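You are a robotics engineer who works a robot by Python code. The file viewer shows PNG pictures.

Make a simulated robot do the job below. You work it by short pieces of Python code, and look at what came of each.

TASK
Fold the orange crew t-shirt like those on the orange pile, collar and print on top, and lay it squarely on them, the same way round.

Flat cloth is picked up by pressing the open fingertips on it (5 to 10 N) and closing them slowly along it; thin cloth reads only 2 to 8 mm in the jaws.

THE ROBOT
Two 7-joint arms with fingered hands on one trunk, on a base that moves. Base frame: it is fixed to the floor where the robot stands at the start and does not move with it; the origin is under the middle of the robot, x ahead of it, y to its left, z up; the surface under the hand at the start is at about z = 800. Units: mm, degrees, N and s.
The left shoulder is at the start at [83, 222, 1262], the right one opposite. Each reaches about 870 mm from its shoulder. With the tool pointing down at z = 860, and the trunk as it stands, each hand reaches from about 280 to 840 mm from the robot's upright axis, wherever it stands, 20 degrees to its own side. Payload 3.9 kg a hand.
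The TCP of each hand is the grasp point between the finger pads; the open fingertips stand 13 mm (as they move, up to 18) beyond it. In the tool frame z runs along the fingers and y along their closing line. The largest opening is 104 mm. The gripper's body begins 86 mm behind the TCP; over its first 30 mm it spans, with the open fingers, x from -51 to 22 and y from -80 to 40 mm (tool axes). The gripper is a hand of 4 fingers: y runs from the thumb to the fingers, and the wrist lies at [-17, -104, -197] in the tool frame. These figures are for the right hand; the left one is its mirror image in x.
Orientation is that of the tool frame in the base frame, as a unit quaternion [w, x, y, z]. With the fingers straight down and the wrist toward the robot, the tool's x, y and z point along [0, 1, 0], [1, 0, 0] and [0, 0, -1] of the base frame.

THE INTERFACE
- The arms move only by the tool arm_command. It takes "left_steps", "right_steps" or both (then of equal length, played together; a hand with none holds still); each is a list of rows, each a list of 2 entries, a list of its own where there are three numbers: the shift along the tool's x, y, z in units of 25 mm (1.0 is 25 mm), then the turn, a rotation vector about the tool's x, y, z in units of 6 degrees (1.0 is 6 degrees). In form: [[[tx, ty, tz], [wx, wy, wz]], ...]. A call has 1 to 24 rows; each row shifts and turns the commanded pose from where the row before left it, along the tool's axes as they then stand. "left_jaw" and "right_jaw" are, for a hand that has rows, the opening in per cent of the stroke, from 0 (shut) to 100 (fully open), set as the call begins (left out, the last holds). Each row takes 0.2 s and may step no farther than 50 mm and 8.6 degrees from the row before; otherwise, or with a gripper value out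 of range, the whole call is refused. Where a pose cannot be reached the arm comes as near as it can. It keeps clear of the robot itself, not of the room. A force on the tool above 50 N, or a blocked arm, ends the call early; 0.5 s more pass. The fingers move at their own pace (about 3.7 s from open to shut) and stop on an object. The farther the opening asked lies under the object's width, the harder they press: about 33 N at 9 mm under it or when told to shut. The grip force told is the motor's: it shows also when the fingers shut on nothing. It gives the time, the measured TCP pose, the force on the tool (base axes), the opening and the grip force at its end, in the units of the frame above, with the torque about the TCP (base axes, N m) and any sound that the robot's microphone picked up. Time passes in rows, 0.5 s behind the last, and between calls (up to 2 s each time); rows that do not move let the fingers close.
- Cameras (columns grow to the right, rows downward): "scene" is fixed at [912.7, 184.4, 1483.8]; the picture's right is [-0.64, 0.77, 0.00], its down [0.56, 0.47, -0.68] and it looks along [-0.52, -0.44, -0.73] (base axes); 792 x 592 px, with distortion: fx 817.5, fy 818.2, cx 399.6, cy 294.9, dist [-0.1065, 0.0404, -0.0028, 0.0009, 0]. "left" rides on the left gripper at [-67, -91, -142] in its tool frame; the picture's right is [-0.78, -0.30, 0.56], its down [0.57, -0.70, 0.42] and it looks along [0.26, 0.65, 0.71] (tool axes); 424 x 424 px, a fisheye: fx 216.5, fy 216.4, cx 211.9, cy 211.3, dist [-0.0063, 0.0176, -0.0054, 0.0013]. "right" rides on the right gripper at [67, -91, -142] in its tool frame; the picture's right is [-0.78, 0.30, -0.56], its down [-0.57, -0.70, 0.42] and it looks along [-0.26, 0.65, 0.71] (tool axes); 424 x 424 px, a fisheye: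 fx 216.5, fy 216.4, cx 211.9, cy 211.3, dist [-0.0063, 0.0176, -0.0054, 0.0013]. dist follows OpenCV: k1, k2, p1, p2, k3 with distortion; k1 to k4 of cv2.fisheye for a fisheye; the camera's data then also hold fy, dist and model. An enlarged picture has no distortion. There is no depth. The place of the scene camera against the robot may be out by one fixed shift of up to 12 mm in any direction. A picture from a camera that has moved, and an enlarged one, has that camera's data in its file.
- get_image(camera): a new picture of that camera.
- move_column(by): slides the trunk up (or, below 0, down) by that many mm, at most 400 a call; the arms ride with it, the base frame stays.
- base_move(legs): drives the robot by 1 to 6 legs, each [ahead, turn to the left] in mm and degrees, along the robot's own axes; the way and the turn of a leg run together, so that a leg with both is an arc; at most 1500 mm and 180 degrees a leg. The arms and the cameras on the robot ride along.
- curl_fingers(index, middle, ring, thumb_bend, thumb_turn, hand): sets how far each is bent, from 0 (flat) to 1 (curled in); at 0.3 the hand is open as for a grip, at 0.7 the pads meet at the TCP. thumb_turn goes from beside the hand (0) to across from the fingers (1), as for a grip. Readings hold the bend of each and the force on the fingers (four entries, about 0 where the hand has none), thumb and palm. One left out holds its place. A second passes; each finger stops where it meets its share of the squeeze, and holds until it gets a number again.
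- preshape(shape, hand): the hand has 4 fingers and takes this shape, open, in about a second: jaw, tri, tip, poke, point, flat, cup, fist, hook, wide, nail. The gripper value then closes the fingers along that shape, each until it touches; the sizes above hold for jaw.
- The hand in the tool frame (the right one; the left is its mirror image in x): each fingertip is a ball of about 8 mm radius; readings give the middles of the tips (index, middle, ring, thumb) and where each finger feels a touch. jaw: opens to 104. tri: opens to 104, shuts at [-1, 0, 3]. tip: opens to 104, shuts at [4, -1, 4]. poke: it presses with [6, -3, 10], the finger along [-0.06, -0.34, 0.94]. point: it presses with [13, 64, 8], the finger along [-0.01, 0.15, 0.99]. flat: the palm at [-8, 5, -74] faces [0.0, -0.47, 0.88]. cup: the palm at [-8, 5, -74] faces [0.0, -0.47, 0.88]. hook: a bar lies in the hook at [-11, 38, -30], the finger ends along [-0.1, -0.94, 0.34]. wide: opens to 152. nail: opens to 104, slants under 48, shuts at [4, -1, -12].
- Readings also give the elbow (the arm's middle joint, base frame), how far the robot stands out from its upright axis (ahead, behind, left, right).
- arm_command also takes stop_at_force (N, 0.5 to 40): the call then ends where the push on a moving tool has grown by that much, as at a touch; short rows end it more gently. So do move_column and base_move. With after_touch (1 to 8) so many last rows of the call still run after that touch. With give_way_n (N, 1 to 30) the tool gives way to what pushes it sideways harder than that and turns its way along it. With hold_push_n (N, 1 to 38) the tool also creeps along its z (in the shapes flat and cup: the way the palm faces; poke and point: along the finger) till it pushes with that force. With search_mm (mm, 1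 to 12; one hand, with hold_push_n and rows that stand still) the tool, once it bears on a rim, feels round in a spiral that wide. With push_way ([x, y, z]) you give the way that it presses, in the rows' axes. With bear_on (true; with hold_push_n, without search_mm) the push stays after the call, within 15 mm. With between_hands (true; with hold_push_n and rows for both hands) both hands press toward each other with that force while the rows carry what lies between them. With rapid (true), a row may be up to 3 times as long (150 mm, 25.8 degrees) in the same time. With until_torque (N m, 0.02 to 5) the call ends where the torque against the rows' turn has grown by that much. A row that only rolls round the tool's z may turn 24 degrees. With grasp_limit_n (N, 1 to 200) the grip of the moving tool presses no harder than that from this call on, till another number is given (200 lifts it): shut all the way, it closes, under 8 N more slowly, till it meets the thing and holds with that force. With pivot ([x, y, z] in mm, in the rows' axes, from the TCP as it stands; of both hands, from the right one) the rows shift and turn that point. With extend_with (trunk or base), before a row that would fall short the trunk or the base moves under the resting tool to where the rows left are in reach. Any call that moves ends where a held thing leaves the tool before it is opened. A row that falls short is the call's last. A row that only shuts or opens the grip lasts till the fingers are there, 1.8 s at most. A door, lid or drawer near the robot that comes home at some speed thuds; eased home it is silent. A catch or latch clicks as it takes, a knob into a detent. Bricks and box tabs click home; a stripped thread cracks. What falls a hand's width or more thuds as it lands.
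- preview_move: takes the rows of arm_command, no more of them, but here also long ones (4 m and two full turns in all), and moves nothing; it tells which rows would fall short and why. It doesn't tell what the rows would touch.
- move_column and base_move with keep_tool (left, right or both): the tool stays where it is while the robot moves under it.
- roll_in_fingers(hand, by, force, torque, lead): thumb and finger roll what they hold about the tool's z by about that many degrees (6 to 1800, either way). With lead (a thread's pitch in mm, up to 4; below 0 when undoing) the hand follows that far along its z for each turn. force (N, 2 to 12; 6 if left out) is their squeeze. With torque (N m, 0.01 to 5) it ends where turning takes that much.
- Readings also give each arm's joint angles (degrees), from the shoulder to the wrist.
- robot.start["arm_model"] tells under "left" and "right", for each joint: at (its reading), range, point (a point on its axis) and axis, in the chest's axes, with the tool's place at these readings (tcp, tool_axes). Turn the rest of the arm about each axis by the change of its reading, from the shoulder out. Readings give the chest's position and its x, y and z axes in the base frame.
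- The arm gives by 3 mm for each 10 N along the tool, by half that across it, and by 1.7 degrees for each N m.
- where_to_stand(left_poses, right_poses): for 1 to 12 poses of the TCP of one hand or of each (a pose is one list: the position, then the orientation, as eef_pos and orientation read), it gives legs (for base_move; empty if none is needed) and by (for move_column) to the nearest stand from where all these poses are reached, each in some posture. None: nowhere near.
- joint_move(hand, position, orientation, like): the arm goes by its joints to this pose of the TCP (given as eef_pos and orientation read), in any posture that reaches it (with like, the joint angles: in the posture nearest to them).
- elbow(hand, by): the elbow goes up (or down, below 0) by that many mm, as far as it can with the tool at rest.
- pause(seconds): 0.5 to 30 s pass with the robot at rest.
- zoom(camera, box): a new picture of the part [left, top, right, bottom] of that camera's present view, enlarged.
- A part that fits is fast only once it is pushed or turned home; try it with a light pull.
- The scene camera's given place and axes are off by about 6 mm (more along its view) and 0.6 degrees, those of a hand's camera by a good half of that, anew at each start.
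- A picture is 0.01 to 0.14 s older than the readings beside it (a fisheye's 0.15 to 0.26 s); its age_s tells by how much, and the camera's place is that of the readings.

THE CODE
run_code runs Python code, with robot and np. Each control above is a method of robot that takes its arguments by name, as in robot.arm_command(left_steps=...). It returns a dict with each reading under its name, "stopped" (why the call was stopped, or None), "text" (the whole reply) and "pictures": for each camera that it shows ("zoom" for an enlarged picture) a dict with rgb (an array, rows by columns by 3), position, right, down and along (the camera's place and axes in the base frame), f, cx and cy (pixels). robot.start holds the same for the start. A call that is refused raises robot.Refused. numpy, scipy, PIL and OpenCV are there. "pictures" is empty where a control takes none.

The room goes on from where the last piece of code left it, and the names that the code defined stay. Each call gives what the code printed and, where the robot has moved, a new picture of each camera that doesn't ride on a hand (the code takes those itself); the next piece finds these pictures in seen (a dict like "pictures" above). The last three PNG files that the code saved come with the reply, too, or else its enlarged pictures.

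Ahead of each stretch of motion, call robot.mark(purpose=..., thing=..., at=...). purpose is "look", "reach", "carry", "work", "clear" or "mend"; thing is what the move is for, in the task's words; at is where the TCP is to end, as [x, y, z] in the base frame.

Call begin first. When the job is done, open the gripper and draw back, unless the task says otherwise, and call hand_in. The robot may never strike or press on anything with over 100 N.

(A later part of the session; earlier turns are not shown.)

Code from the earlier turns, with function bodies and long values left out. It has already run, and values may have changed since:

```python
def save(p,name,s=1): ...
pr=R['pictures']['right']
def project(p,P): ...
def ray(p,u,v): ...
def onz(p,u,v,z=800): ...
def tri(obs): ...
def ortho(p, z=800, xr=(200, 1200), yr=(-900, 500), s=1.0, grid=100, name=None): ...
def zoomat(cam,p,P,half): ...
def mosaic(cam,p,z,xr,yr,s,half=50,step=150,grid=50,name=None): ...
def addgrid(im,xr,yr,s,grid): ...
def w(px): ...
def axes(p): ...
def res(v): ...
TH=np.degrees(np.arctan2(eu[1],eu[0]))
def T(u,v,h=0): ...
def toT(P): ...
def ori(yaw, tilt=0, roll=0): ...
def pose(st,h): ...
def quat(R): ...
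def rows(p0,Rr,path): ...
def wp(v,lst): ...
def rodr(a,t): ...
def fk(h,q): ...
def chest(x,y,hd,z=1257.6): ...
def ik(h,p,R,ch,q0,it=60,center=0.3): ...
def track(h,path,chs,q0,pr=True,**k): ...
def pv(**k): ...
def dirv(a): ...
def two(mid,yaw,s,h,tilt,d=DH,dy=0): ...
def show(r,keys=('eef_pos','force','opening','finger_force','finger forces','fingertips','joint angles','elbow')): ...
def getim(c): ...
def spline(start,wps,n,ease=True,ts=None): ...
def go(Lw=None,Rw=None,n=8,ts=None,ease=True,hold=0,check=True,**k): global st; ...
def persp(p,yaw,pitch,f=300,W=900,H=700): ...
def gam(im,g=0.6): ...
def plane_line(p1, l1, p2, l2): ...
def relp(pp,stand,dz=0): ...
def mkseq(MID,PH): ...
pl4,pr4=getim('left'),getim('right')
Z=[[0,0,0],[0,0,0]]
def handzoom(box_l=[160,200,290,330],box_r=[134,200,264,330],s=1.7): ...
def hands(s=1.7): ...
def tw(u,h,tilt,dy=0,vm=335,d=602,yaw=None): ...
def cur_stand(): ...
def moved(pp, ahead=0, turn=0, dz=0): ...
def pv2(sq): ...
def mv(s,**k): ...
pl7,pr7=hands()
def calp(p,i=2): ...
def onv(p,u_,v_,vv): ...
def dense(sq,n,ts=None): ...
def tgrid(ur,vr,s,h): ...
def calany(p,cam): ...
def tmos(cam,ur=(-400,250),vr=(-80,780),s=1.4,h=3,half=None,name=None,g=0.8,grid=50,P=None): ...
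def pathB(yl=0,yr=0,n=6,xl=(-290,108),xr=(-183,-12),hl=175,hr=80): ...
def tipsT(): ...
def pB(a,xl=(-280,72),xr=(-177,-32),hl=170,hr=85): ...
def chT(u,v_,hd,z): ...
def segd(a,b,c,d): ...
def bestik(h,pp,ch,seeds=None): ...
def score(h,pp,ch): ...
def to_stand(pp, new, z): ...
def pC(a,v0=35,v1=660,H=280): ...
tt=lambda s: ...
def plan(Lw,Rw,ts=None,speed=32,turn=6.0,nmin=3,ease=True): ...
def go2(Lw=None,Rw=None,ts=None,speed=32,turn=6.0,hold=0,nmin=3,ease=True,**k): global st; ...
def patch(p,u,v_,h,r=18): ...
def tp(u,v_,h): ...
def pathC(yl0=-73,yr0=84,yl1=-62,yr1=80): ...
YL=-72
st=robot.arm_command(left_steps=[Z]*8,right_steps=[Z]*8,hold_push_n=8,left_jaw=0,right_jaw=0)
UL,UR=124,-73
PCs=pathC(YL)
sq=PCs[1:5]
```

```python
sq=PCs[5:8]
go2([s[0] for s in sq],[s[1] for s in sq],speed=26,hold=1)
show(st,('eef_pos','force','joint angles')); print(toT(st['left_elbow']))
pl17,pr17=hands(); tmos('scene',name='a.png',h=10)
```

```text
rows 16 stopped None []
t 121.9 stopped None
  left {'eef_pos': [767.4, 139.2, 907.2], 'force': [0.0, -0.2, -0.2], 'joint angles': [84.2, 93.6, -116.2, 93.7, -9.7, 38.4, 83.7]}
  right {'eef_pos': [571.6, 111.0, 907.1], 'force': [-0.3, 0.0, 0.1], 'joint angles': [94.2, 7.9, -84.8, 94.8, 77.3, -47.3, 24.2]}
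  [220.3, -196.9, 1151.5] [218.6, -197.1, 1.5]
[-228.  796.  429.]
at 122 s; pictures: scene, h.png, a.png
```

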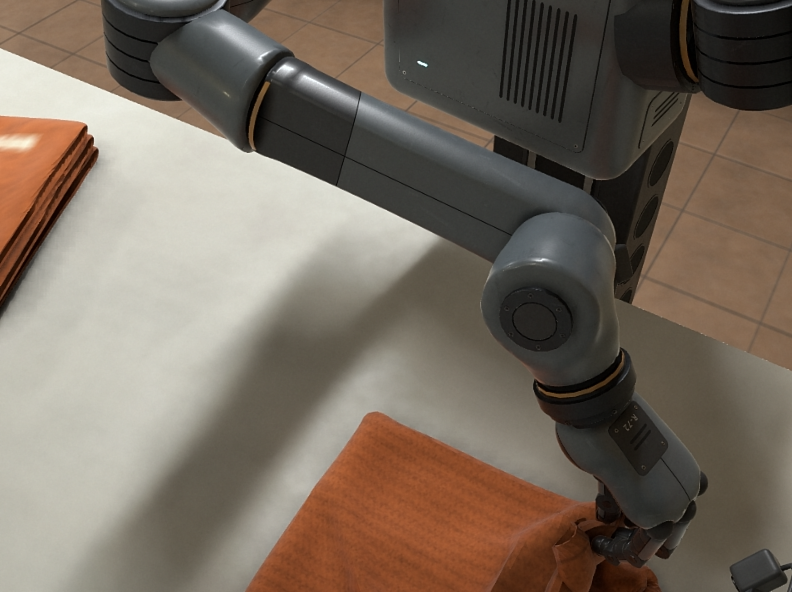

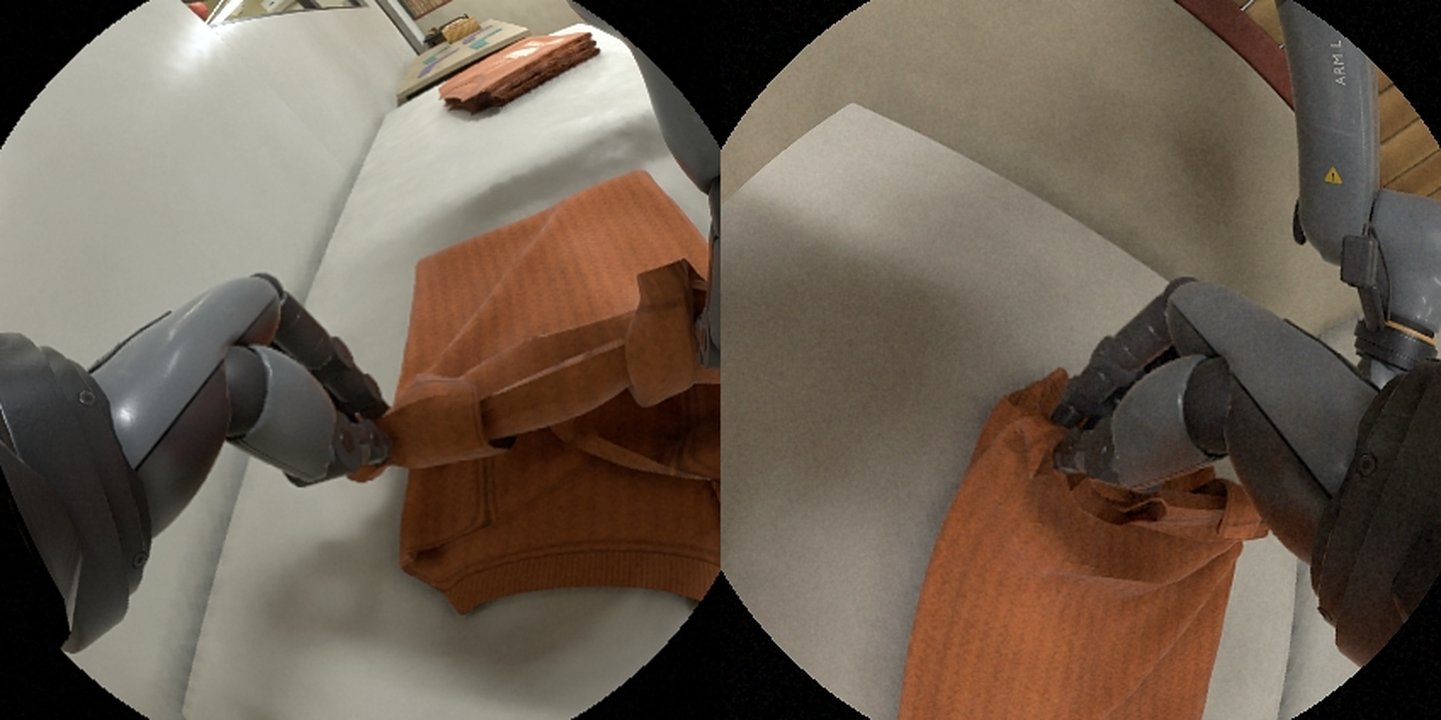

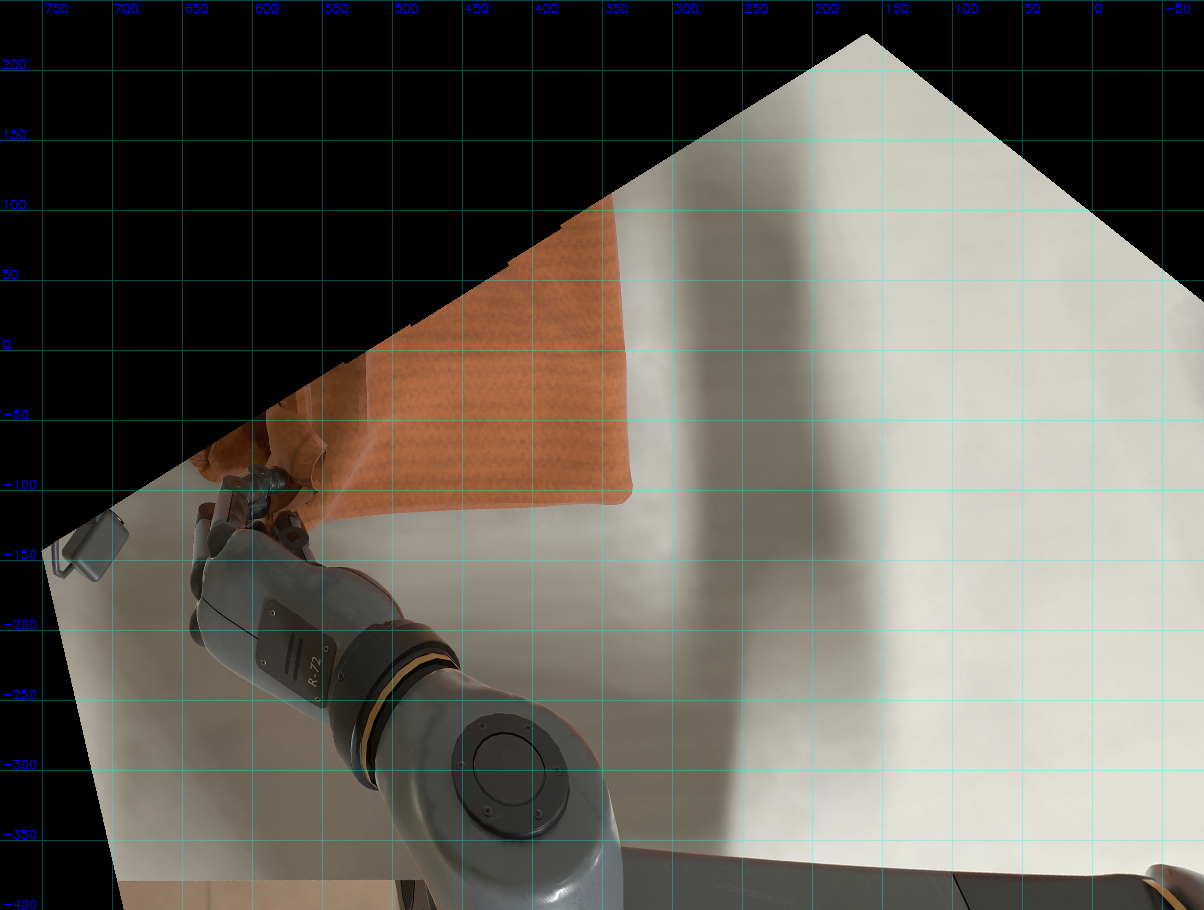

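```python
for nm,px,hh in [('collar tip',(463,613),4),('shoulder corner',(402,566),12),('neckline',(600,588),3),('fold far',(417,262),20),('fold near',(643,171),22),('far edge',(403,500),8)]:
    print(nm,toT(onz(pl17,px[0]/1.7,px[1]/1.7,800+hh)))
for nm,px,hh in [('collar tip near',(1062,367),4),('near sh corner',(1000,398),15),('near edge',(940,520),8)]:
    print(nm,toT(onz(pr17,(px[0]-721)/1.7,px[1]/1.7,800+hh)))
```

```text
collar tip [104.2 672.    4. ]
shoulder corner [148.4 644.2  12. ]
neckline [ 22.9 657.2   3. ]
fold far [166.4 338.8  20. ]
fold near [-98.4 327.8  22. ]
far edge [158.4 595.    8. ]
collar tip near [-50.9 681.1   4. ]
near sh corner [-95.7 626.3  15. ]
near edge [-107.2  530.5    8. ]
at 122 s; pictures: none, as the robot has not moved
```

```python
go2([(T(UL+1,606,42),ori(TH-62,14))],[(T(UR,616,44),ori(TH+80,-8))],speed=16)
robot.mark(purpose='clear',thing='orange crew t-shirt, hem',at=list(map(float,T(124,620,140))))
st=robot.arm_command(left_steps=[Z]*4,right_steps=[Z]*4,left_jaw=36,right_jaw=36)
show(st,('eef_pos','force','joint angles')); tipsT()
pl18,pr18=hands(); handzoom([180,150,424,394],[60,170,304,414])
```

```text
rows 6 stopped None []
t 125.3 stopped None
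  left {'eef_pos': [766.1, 155.5, 842.6], 'force': [0.1, 0.1, 0.1], 'joint angles': [70.1, 89.7, -111.1, 90.9, 5.4, 35.6, 65.8]}
  right {'eef_pos': [568.9, 137.7, 844.5], 'force': [0.0, 0.5, 0.1], 'joint angles': [91.8, -3.0, -89.6, 81.5, 77.9, -45.4, 20.9]}
  [220.2, -196.8, 1152.3] [218.6, -197.1, 1.5]
left [array([129.4, 579.3,  45.5]), array([147.5, 587.6,  45.6]), array([165.4, 599.1,  48.3]), array([112.2, 629.2,  32.9])]
right [array([-78. , 642.6,  37.2]), array([-56.7, 640.7,  37. ]), array([-36.5, 635.4,  40.7]), array([-77.9, 588.8,  45.2])]
at 125 s; pictures: scene, h.png, hz.png
```

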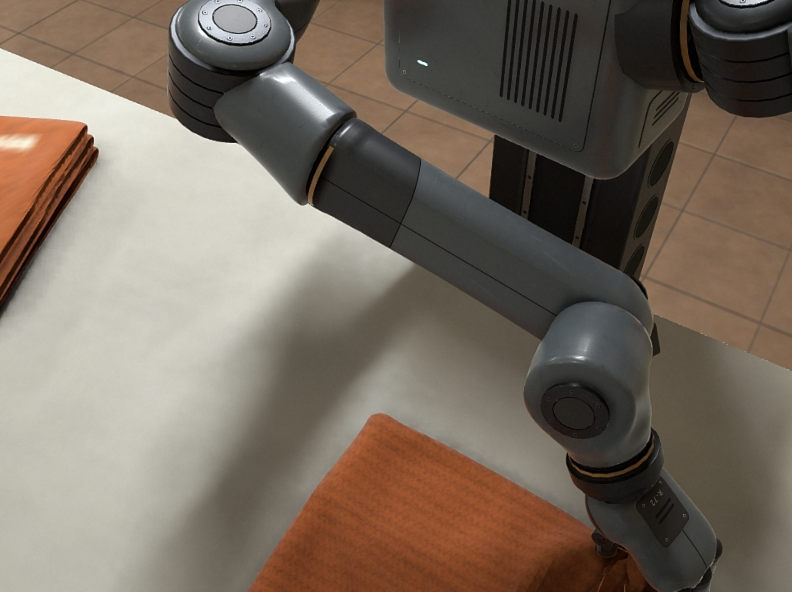

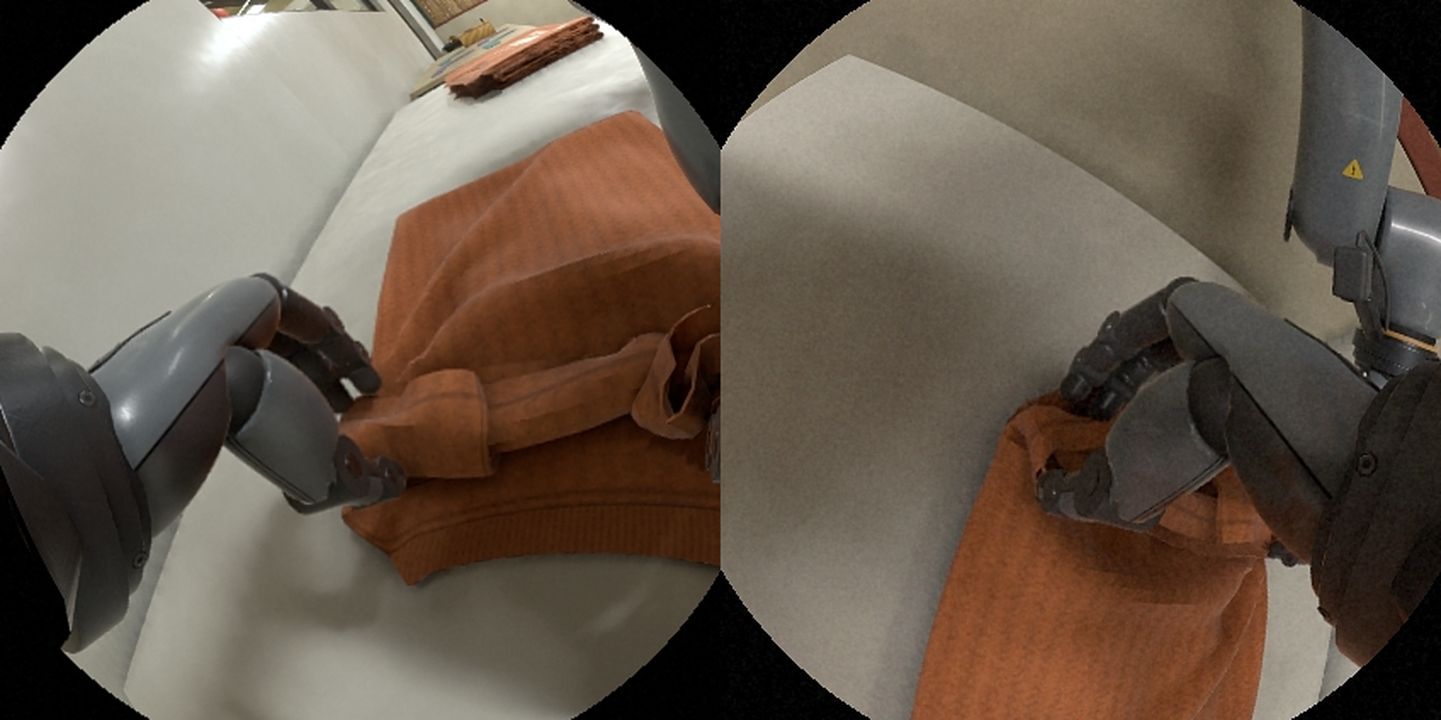

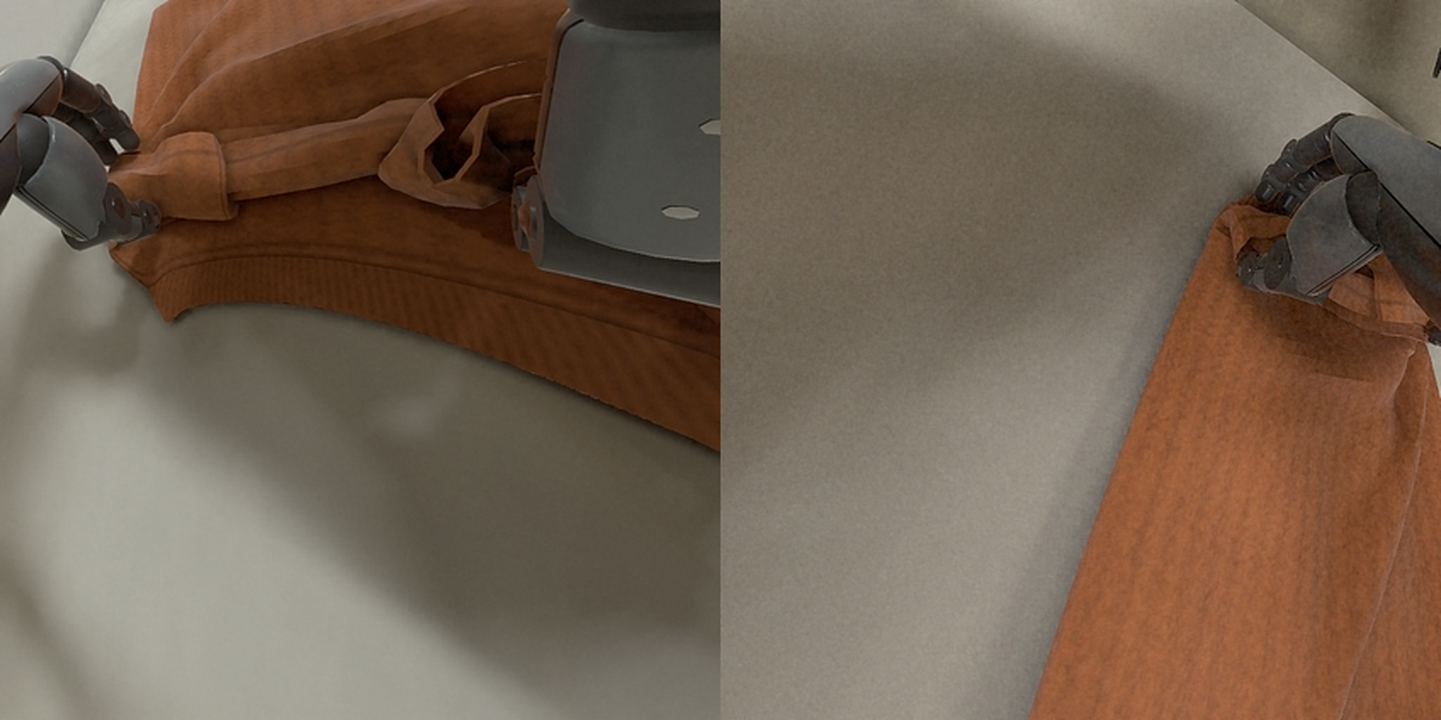

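```python
robot.mark(purpose='clear',thing='orange crew t-shirt, stroke the hem flat while drawing off',at=list(map(float,T(125,660,110))))
Lw=[(T(122,630,37),ori(TH-62,12)),(T(118,668,29),ori(TH-62,12)),(T(118,672,60),ori(TH-62,10)),(T(120,640,130),ori(TH-62,5))]
for vend,yy,tl in [(668,80,-4),(662,76,0),(655,72,4),(648,72,8)]:
    Rw=[(T(-66,638,40),ori(TH+(80+yy)/2,(tl-8)/2)),(T(-58,vend,38),ori(TH+yy,tl)),(T(-58,vend,65),ori(TH+yy,tl)),(T(-62,610,130),ori(TH+yy,tl))]
    t=pv(**plan(Lw,Rw,speed=16)); print(vend,t)
    if t==['every row is in reach']: break
go2(Lw,Rw,speed=16,hold=1)
show(st,('eef_pos','force','joint angles')); print(toT(st['left_elbow']))
pl19,pr19=hands()
```

```text
668 ['every row is in reach']
rows 15 stopped None []
t 128.9 stopped None
  left {'eef_pos': [756.3, 188.1, 930.0], 'force': [0.0, 0.6, -0.1], 'joint angles': [90.4, 97.1, -119.4, 89.5, -19.1, 45.4, 91.6]}
  right {'eef_pos': [579.6, 132.8, 929.7], 'force': [-0.1, 0.4, 0.1], 'joint angles': [101.1, 5.7, -85.3, 89.6, 85.3, -44.2, 21.6]}
  [220.2, -196.9, 1150.0] [218.6, -197.1, 1.5]
[-243.6  800.2  439. ]
at 129 s; pictures: scene, h.png
```

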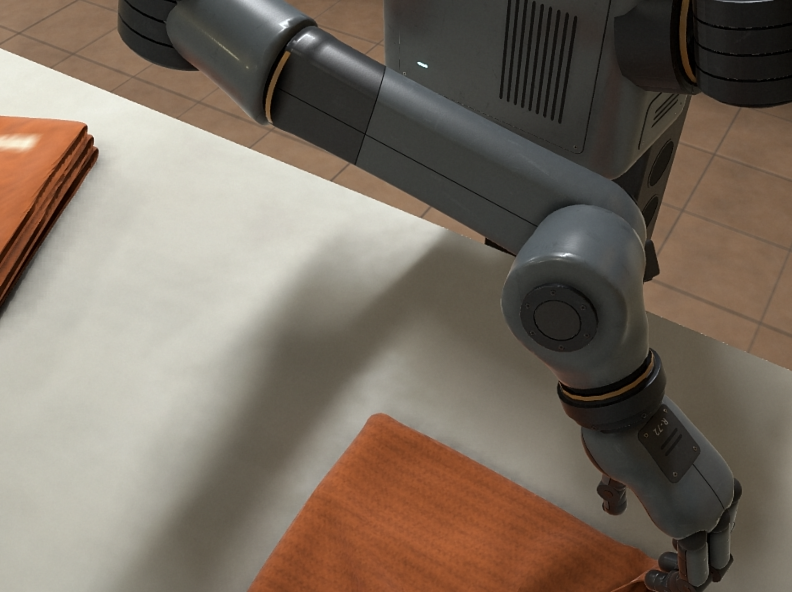

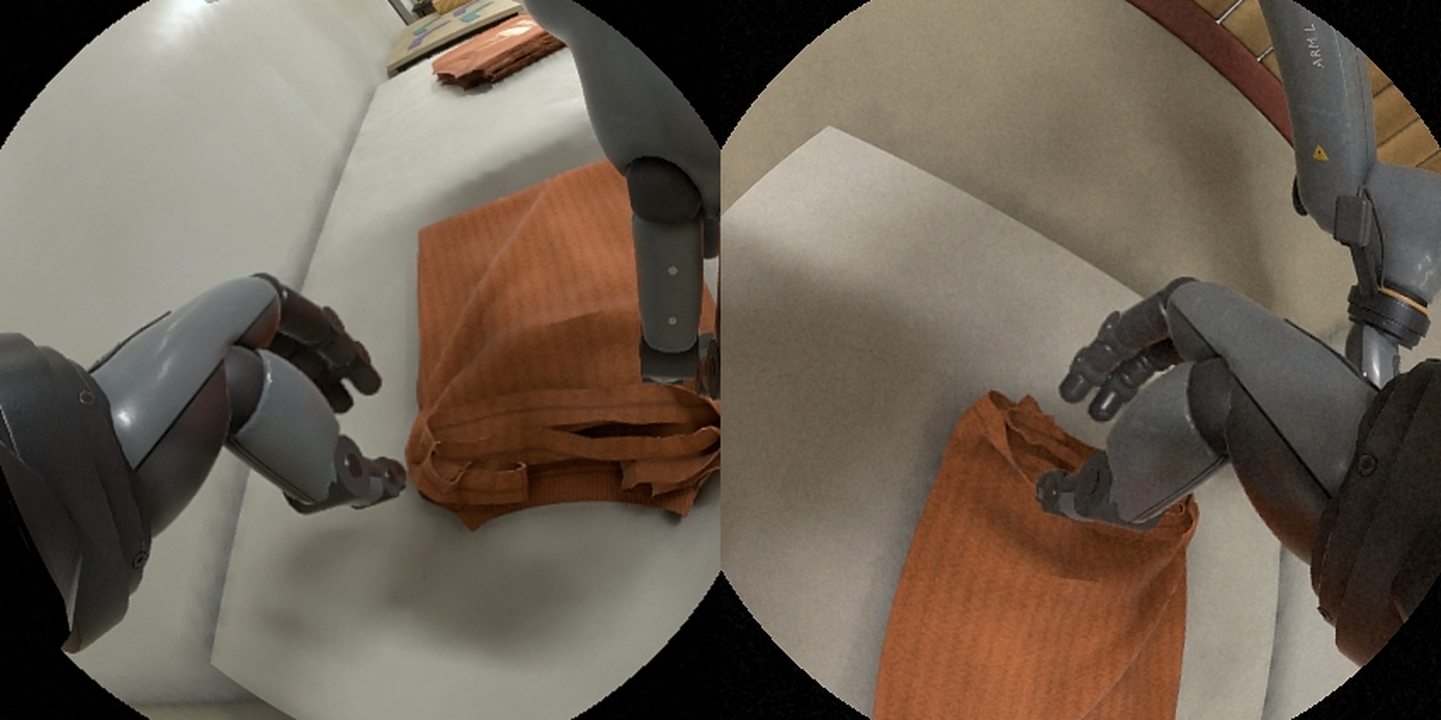

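```python
handzoom([225,160,424,359],[110,200,310,400])
tmos('left',ur=(-170,230),vr=(270,730),s=2.0,h=15,half=50,name='a.png')
tmos('right',ur=(-170,230),vr=(270,730),s=2.0,h=15,half=50,name='b.png')
```

```text
at 129 s; pictures: hz.png, a.png, b.png
```

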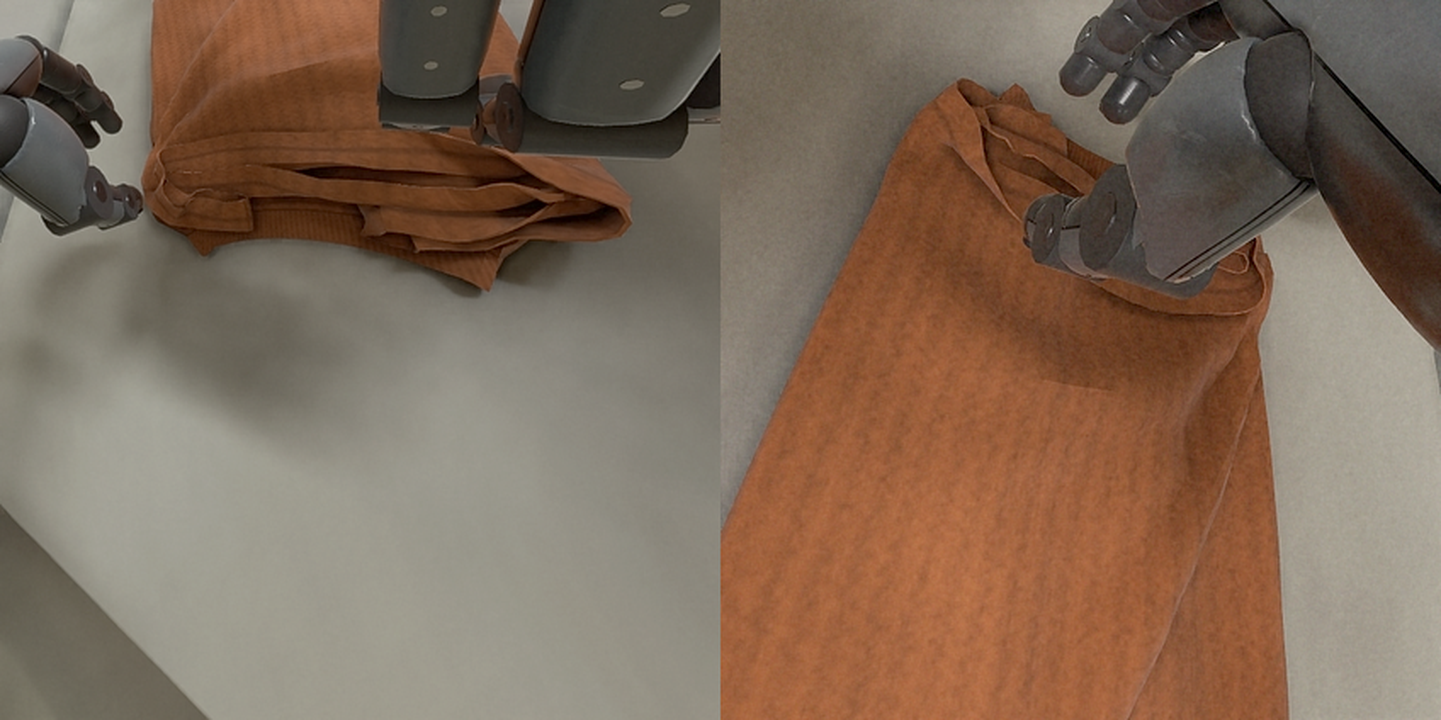

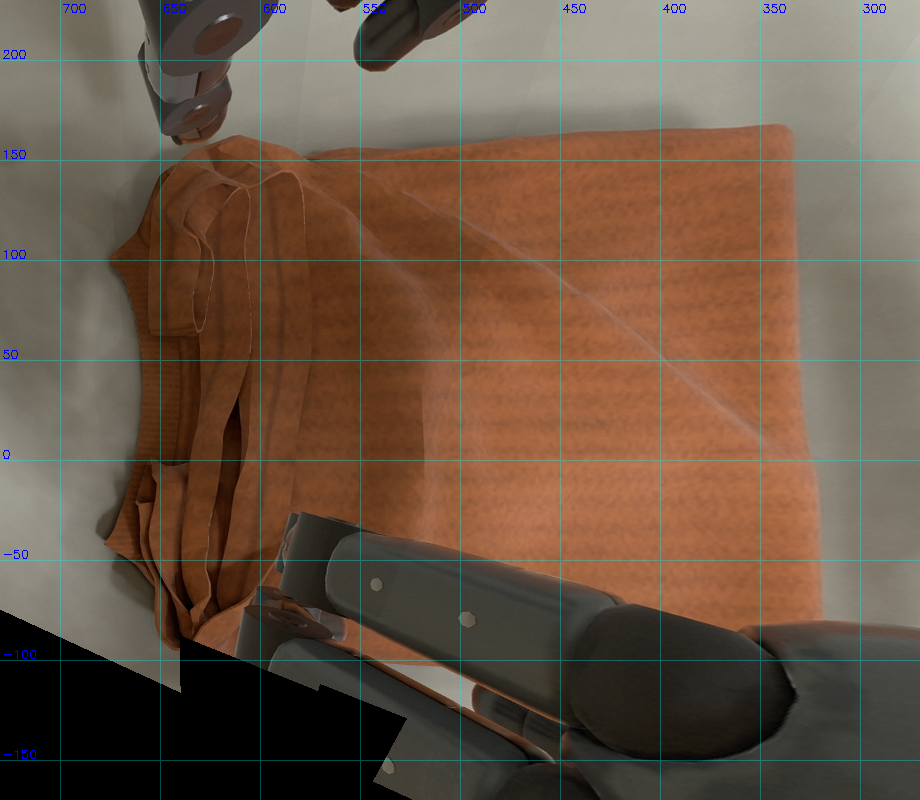

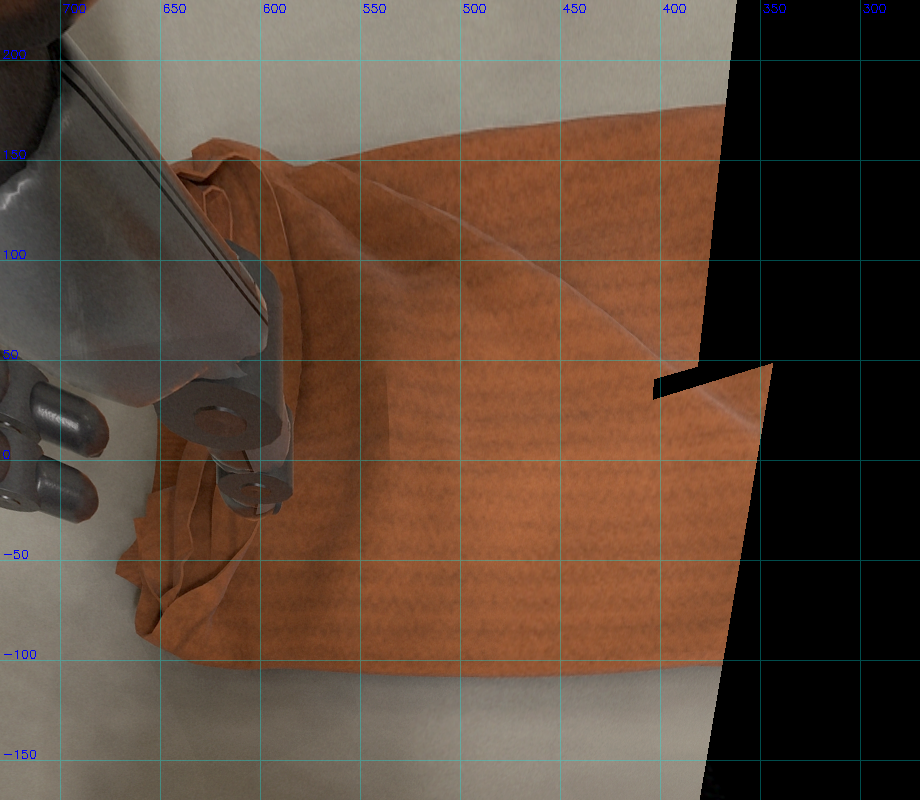

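```python
seeds=[[40,45,-50,90,30,-55,45],[80,20,-90,80,40,-70,100],[60,60,-90,100,0,-60,120]]
for yr in (-90,-70,-50,90):
  for z in (1150,1280,1380):
    row=[]
    for hd in (-7,-20,-35,-50):
        ch=chT(-465,334,hd,z)
        a=bestik('left',(T(130,350,20),ori(TH-90,-5)),ch,seeds); b=bestik('right',(T(-68,350,20),ori(TH+yr,-5 if yr<0 else 5)),ch,seeds)
        row.append((int(a[0]),int(b[0]),np.round(b[1]).astype(int).tolist() if hd==-7 else None))
    print(yr,z,row)
```

```text
-90 1150 [(42, -54, [119, 6, -113, 104, 115, -73, 172]), (39, -33, None), (46, 1, None), (28, -137, None)]
-90 1280 [(32, 1, [8, -21, -49, 70, -31, -114, 132]), (41, 0, None), (43, -78, None), (46, -263, None)]
-90 1380 [(16, 9, [21, -13, -64, 55, -3, -103, 150]), (29, -10, None), (37, -238, None), (38, -376, None)]
-70 1150 [(42, -17, [88, 17, -96, 112, 77, -101, 172]), (39, 4, None), (46, 9, None), (28, -75, None)]
-70 1280 [(32, 7, [5, -15, -54, 77, -34, -108, 115]), (41, 5, None), (43, 1, None), (46, -183, None)]
-70 1380 [(16, 16, [20, -6, -71, 64, -5, -99, 136]), (29, 6, None), (37, -140, None), (38, -293, None)]
-50 1150 [(42, 12, [83, 21, -96, 118, 62, -102, 159]), (39, 18, None), (46, 14, None), (28, 0, None)]
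-50 1280 [(32, 14, [5, -7, -60, 86, -31, -101, 100]), (41, 12, None), (43, 7, None), (46, -87, None)]
-50 1380 [(16, 23, [18, 0, -74, 71, -11, -92, 120]), (29, 14, None), (37, -12, None), (38, -197, None)]
90 1150 [(42, 23, [96, 45, -123, 110, -11, 11, 86]), (39, 32, None), (46, 33, None), (28, 15, None)]
90 1280 [(32, 37, [42, 38, -77, 107, 69, -40, -30]), (41, 45, None), (43, 26, None), (46, 5, None)]
90 1380 [(16, 40, [41, 30, -83, 88, 76, -31, -43]), (29, 32, None), (37, 14, None), (38, -162, None)]
at 129 s; pictures: none, as the robot has not moved
```

```python
print('table corner',onz(calp(pr,1),682/2,790/2),onz(pr4,648/2,796/2),onz(pr7,(1126-721)/1.7,674/1.7),toT(onz(pr4,648/2,796/2)))
print('leg?',onz(pl7,610/1.7,162/1.7,0),toT(onz(pl7,610/1.7,162/1.7,0)))
c,hd=cur_stand()
for yr in (-50,-65,-80):
  for z in (1250,1330,1400):
    tf=lambda pp: to_stand(pp,(c[0],c[1],hd),z)
    w_=[tf((T(-68,450,150),ori(TH+30))),tf((T(-68,360,120),ori(TH+yr/2))),tf((T(-68,350,60),ori(TH+yr))),tf((T(-68,350,18),ori(TH+yr,-5))),tf((T(-68,380,200),ori(TH+yr,0)))]
    print(yr,z,[t[:120] for t in pv(right_steps=rows(*pose(st,'right'),spline(pose(st,'right'),w_,20,False,[0,1,2,3,3.5,4.5])))])
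```

```text
table corner [  440.5 -1241.4   800. ] [  449.5 -1213.5   800. ] [  447.3 -1222.5   800. ] [-380.4 -704.9    0. ]
leg? [  470.2 -1199.      0. ] [-357.9 -693.4 -800. ]
-50 1250 ['every row is in reach']
-50 1330 ['every row is in reach']
-50 1400 ['every row is in reach']
-65 1250 ['every row is in reach']
-65 1330 ['every row is in reach']
-65 1400 ['every row is in reach']
-80 1250 ['right hand would fall short: row 13, 14, 17, 18, 19, 20 (row 13: joint 6, 7 at its end (1 is at the shoulder); short by ']
-80 1330 ['right hand would fall short: row 19, 20 (row 19: joint 6, 7 at its end (1 is at the shoulder); short by 27.0 mm and 1.0 ']
-80 1400 ['right hand would fall short: row 20 (row 20: joint 6, 7 at its end (1 is at the shoulder); short by 33.0 mm and 1.0 degr']
at 129 s; pictures: scene
```

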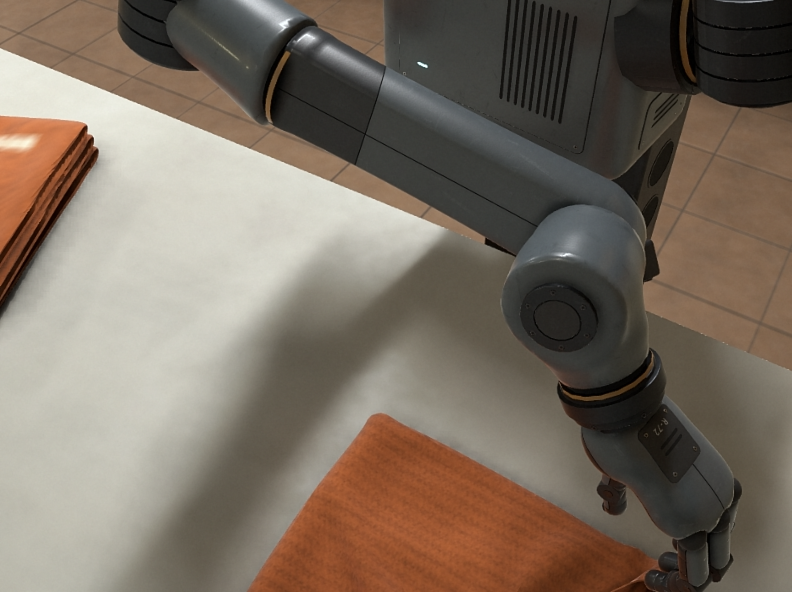

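```python
c0,hd0=cur_stand()
def pair(c,yaw,tilt=0,d=198,dl=-3,dr=20):
    e=dirv(yaw+90)*d/2
    return ((c+e,ori(yaw+dl,tilt)),(c-e,ori(yaw+dr,tilt)))
def pickD(z):
    tf=lambda s:(to_stand(s[0],(c0[0],c0[1],hd0),z),to_stand(s[1],(c0[0],c0[1],hd0),z))
    a=[((T(125,520,190),ori(TH-70)),(T(-68,450,190),ori(TH+30))),((T(130,400,150),ori(TH-85)),(T(-68,360,150),ori(TH-35))),pair(T(31,350,70),TH-90),pair(T(31,350,17),TH-90,-6)]
    b=[pair(T(31,350,120),TH-88,0),pair(T(35,335,290),TH-72,5),pair(T(45,305,430),TH-35,15),pair(T(50,280,480),TH,25)]
    return [tf(s) for s in a],[tf(s) for s in b]
PD=32.4; PF=np.array([566,-837,800.])
def layD(stand,z,tl=40):
    tf=lambda s:(to_stand(s[0],stand,z),to_stand(s[1],stand,z))
    return [tf(pair(PF+dirv(PD)*s+[0,0,h],PD,t)) for s,h,t in [(340,440,45),(200,260,40),(80,140,40),(0,75,tl)]]
for z in (1250,1330):
    a,b=pickD(z)
    print(z,'pick',[t[:150] for t in pv2(dense(a+b,24,[0,1,2,3,3.6,4.2,5,6,7]))])
    for stand,z2 in [((90,-1030,25),z),((70,-1060,28),z),((70,-1060,28),1180)]:
        print('  lay',stand,z2,[t[:150] for t in pv2(dense(a+b+layD(stand,z2),24,[0,1,2,3,3.6,4.2,5,6,7,8,9,10,11]))])
```

```text
1250 pick ['left hand would fall short: row 23, 24 (row 23: joint 5, 6, 7 at its end (1 is at the shoulder); short by 23.0 mm and 11.0 degrees; another posture of']
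  lay (90, -1030, 25) 1250 ['left hand would fall short: row 14, 15, 16, 17, 18, 19, 20, 21, 22, 23, 24 (row 14: joint 5, 6, 7 at its end (1 is at the shoulder); short by 3.0 mm a']
  lay (70, -1060, 28) 1250 ['left hand would fall short: row 14, 15, 16, 17, 18, 19, 20, 21, 22, 23, 24 (row 14: joint 5, 6, 7 at its end (1 is at the shoulder); short by 3.0 mm a']
  lay (70, -1060, 28) 1180 ['left hand would fall short: row 15, 16, 17, 18, 19, 20, 21, 22, 23, 24 (row 15: joint 5, 6, 7 at its end (1 is at the shoulder); short by 35.0 mm and ']
1330 pick ['left hand would fall short: row 23, 24 (row 23: joint 5, 7 at its end (1 is at the shoulder); short by 21.0 mm and 10.0 degrees; the last pose is in r', 'right hand would fall short: row 20, 21 (row 20: joint 4, 6 at its end (1 is at the shoulder); short by 12.0 mm and 3.0 degrees; another posture of th']
  lay (90, -1030, 25) 1330 ['left hand would fall short: row 15, 16, 17, 18, 19, 20, 21, 22, 23, 24 (row 15: joint 5, 7 at its end (1 is at the shoulder); short by 32.0 mm and 16.', 'right hand would fall short: row 13 (row 13: joint 4, 6 at its end (1 is at the shoulder); short by 31.0 mm and 8.0 degrees; another posture of the ar']
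  lay (70, -1060, 28) 1330 ['left hand would fall short: row 15, 16, 17, 18, 19, 20, 21, 22, 23, 24 (row 15: joint 5, 7 at its end (1 is at the shoulder); short by 32.0 mm and 16.', 'right hand would fall short: row 13 (row 13: joint 4, 6 at its end (1 is at the shoulder); short by 31.0 mm and 8.0 degrees; another posture of the ar']
  lay (70, -1060, 28) 1180 ['left hand would fall short: row 15, 16, 17, 18, 19, 20, 21, 22, 23, 24 (row 15: joint 5, 7 at its end (1 is at the shoulder); short by 32.0 mm and 16.', 'right hand would fall short: row 13 (row 13: joint 4, 6 at its end (1 is at the shoulder); short by 31.0 mm and 8.0 degrees; another posture of the ar']
at 129 s; pictures: scene
```

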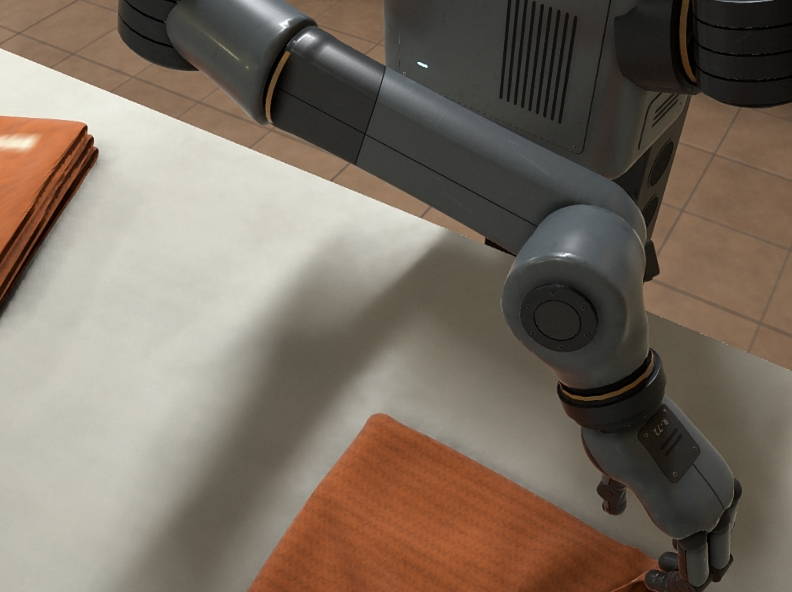

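```python
robot.mark(purpose='reach',thing='orange crew t-shirt, fold edge',at=list(map(float,T(130,350,17))))
st=robot.move_column(by=100)
go2(None,[(T(-72,450,215),ori(TH+25)),(T(-75,345,170),ori(TH-40)),(T(-72,340,130),ori(TH-66))],speed=35,turn=8,right_jaw=36)
show(st,('eef_pos','joint angles','elbow'))
c,hd=cur_stand(); chn=chest(c[0],c[1],hd,c[2])
pL=T(135,400,160); RL=ori(TH-90)
for s0 in ([50,50,-60,90,80,-50,-20],[40,30,-45,80,80,-70,-30],[70,60,-80,90,100,-40,-30]):
    q,e,el,mg=ik('left',pL,RL,chn,s0,center=0.1); print(np.round(q),round(e),toT(el),round(mg))
```

```text
rows 22 stopped None []
t 135.5 stopped None
  left {'eef_pos': [755.9, 187.9, 1029.6], 'joint angles': [90.3, 97.0, -119.5, 89.5, -18.9, 45.2, 91.4], 'elbow': [375.1, 295.9, 1340.0]}
  right {'eef_pos': [609.1, -135.5, 930.7], 'joint angles': [77.9, 17.3, -90.7, 113.5, 67.0, -115.2, 172.5], 'elbow': [598.1, -395.9, 1200.1]}
  [219.9, -196.6, 1251.7] [218.6, -197.1, 1.5]
[ 51.  55. -50.  94.  99. -65. -45.] 0 [-132.7  712.2  375.9] 50
[ 44.  49. -38.  94.  90. -73. -45.] 0 [-141.5  699.6  337.3] 42
[ 59.  59. -61.  94. 107. -58. -47.] 0 [-124.7  716.1  412.4] 50
at 135 s; pictures: scene
```

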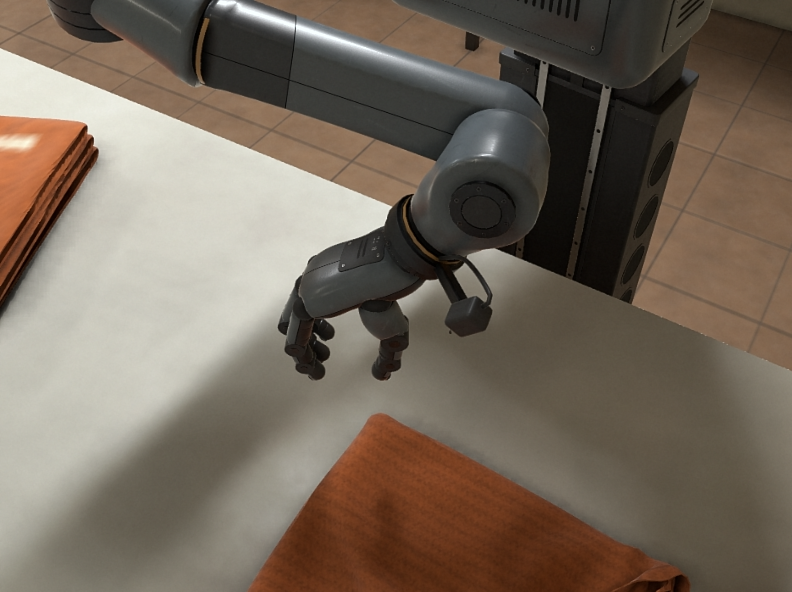

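```python
qa=np.array(st['left_joint angles'])
def sweep(qb,pr=False):
    pts=[]
    for t in np.linspace(0,1,11):
        p_,R_,P_,A_=fk('left',qa+(qb-qa)*t); W=lambda x: toT(chn[1]@x+chn[0])
        pts.append([W(p_),W(p_+R_@[0,45,0]),W(p_+R_@[0,-45,0]),W(p_+R_@[-67,-91,-142]),W(P_[5]),W(P_[3])])
        if pr: print(np.round(pts[-1][0]),np.round(pts[-1][3]),np.round(pts[-1][4]),np.round(pts[-1][5]))
    pts=np.array(pts); return pts.reshape(-1,3).min(0),pts.reshape(-1,3).max(0)
for s0 in ([50,50,-60,90,80,-50,-20],[70,60,-80,90,100,-40,-30],[90,65,-105,90,130,-40,-50]):
    q,e,el,mg=ik('left',pL,RL,chn,s0,center=0.0); print(np.round(q),sweep(q))
q,e,el,mg=ik('left',pL,RL,chn,[70,60,-80,90,100,-40,-30],center=0.0); sweep(q,True)
```

```text
[ 54.  57. -53.  94. 101. -63. -46.] (array([-243.,  355.,  160.]), array([342. , 800.6, 540.6]))
[ 69.  62. -74.  94. 115. -52. -50.] (array([-243.,  355.,  160.]), array([339.1, 800.6, 540.6]))
[ 88.  61. -98.  91. 135. -43. -60.] (array([-243.,  355.,  160.]), array([340.5, 800.6, 540.6]))
[120. 640. 230.] [ 12. 699. 364.] [ 77. 755. 417.] [-243.  801.  541.]
[181. 607. 263.] [ 46. 674. 363.] [ 97. 733. 426.] [-226.  794.  537.]
[234. 585. 291.] [ 79. 648. 361.] [115. 711. 432.] [-210.  787.  532.]
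[275. 575. 307.] [108. 625. 358.] [130. 690. 432.] [-195.  779.  526.]
[303. 570. 308.] [130. 604. 352.] [143. 668. 429.] [-180.  771.  518.]
[315. 564. 292.] [142. 585. 341.] [153. 645. 422.] [-167.  762.  509.]
[311. 551. 262.] [143. 566. 328.] [160. 621. 411.] [-154.  753.  499.]
[290. 528. 226.] [133. 546. 315.] [164. 595. 398.] [-143.  743.  488.]
[251. 493. 191.] [114. 526. 306.] [164. 567. 383.] [-133.  733.  476.]
[198. 449. 167.] [ 91. 507. 301.] [160. 537. 369.] [-124.  723.  463.]
[135. 400. 160.] [ 68. 491. 302.] [152. 504. 357.] [-117.  713.  449.]
at 135 s; pictures: none, as the robot has not moved
```

```python
pL=T(130,395,150)
q,e,el,mg=ik('left',pL,RL,chn,[54,57,-53,94,101,-63,-46],center=0.0); print(np.round(q),sweep(q))
st=robot.joint_move(hand='left',position=list(map(float,pL)),orientation=list(map(float,quat(RL))),like=list(map(float,q)))
show(st,('eef_pos','joint angles','elbow','force')); print([l for l in st['text'].split('\n') if 'leant' in l or 'sound' in l])
pl20,pr20=hands()
tmos('left',ur=(-170,230),vr=(250,650),s=2.0,h=12,half=55,name='a.png')
tmos('right',ur=(-170,230),vr=(250,650),s=2.0,h=12,half=55,name='b.png')
```

```text
[ 53.  56. -54.  95. 100. -61. -45.] (array([-243.,  350.,  150.]), array([337.5, 800.6, 540.6]))
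t 138.5 stopped None
  left {'eef_pos': [800.7, -53.2, 950.1], 'joint angles': [51.3, 55.6, -51.5, 94.9, 98.8, -62.6, -45.0], 'elbow': [495.0, 225.1, 1176.0], 'force': [0.2, 0.3, -0.4]}
  right {'eef_pos': [609.2, -135.9, 930.7], 'joint angles': [78.0, 17.4, -90.7, 113.6, 67.1, -115.2, 172.5], 'elbow': [598.1, -395.9, 1200.1], 'force': [0.1, 0.4, 0.2]}
  [220.2, -197.1, 1250.9] [218.6, -197.1, 1.5]
[]
at 139 s; pictures: scene, h.png, a.png, b.png
```

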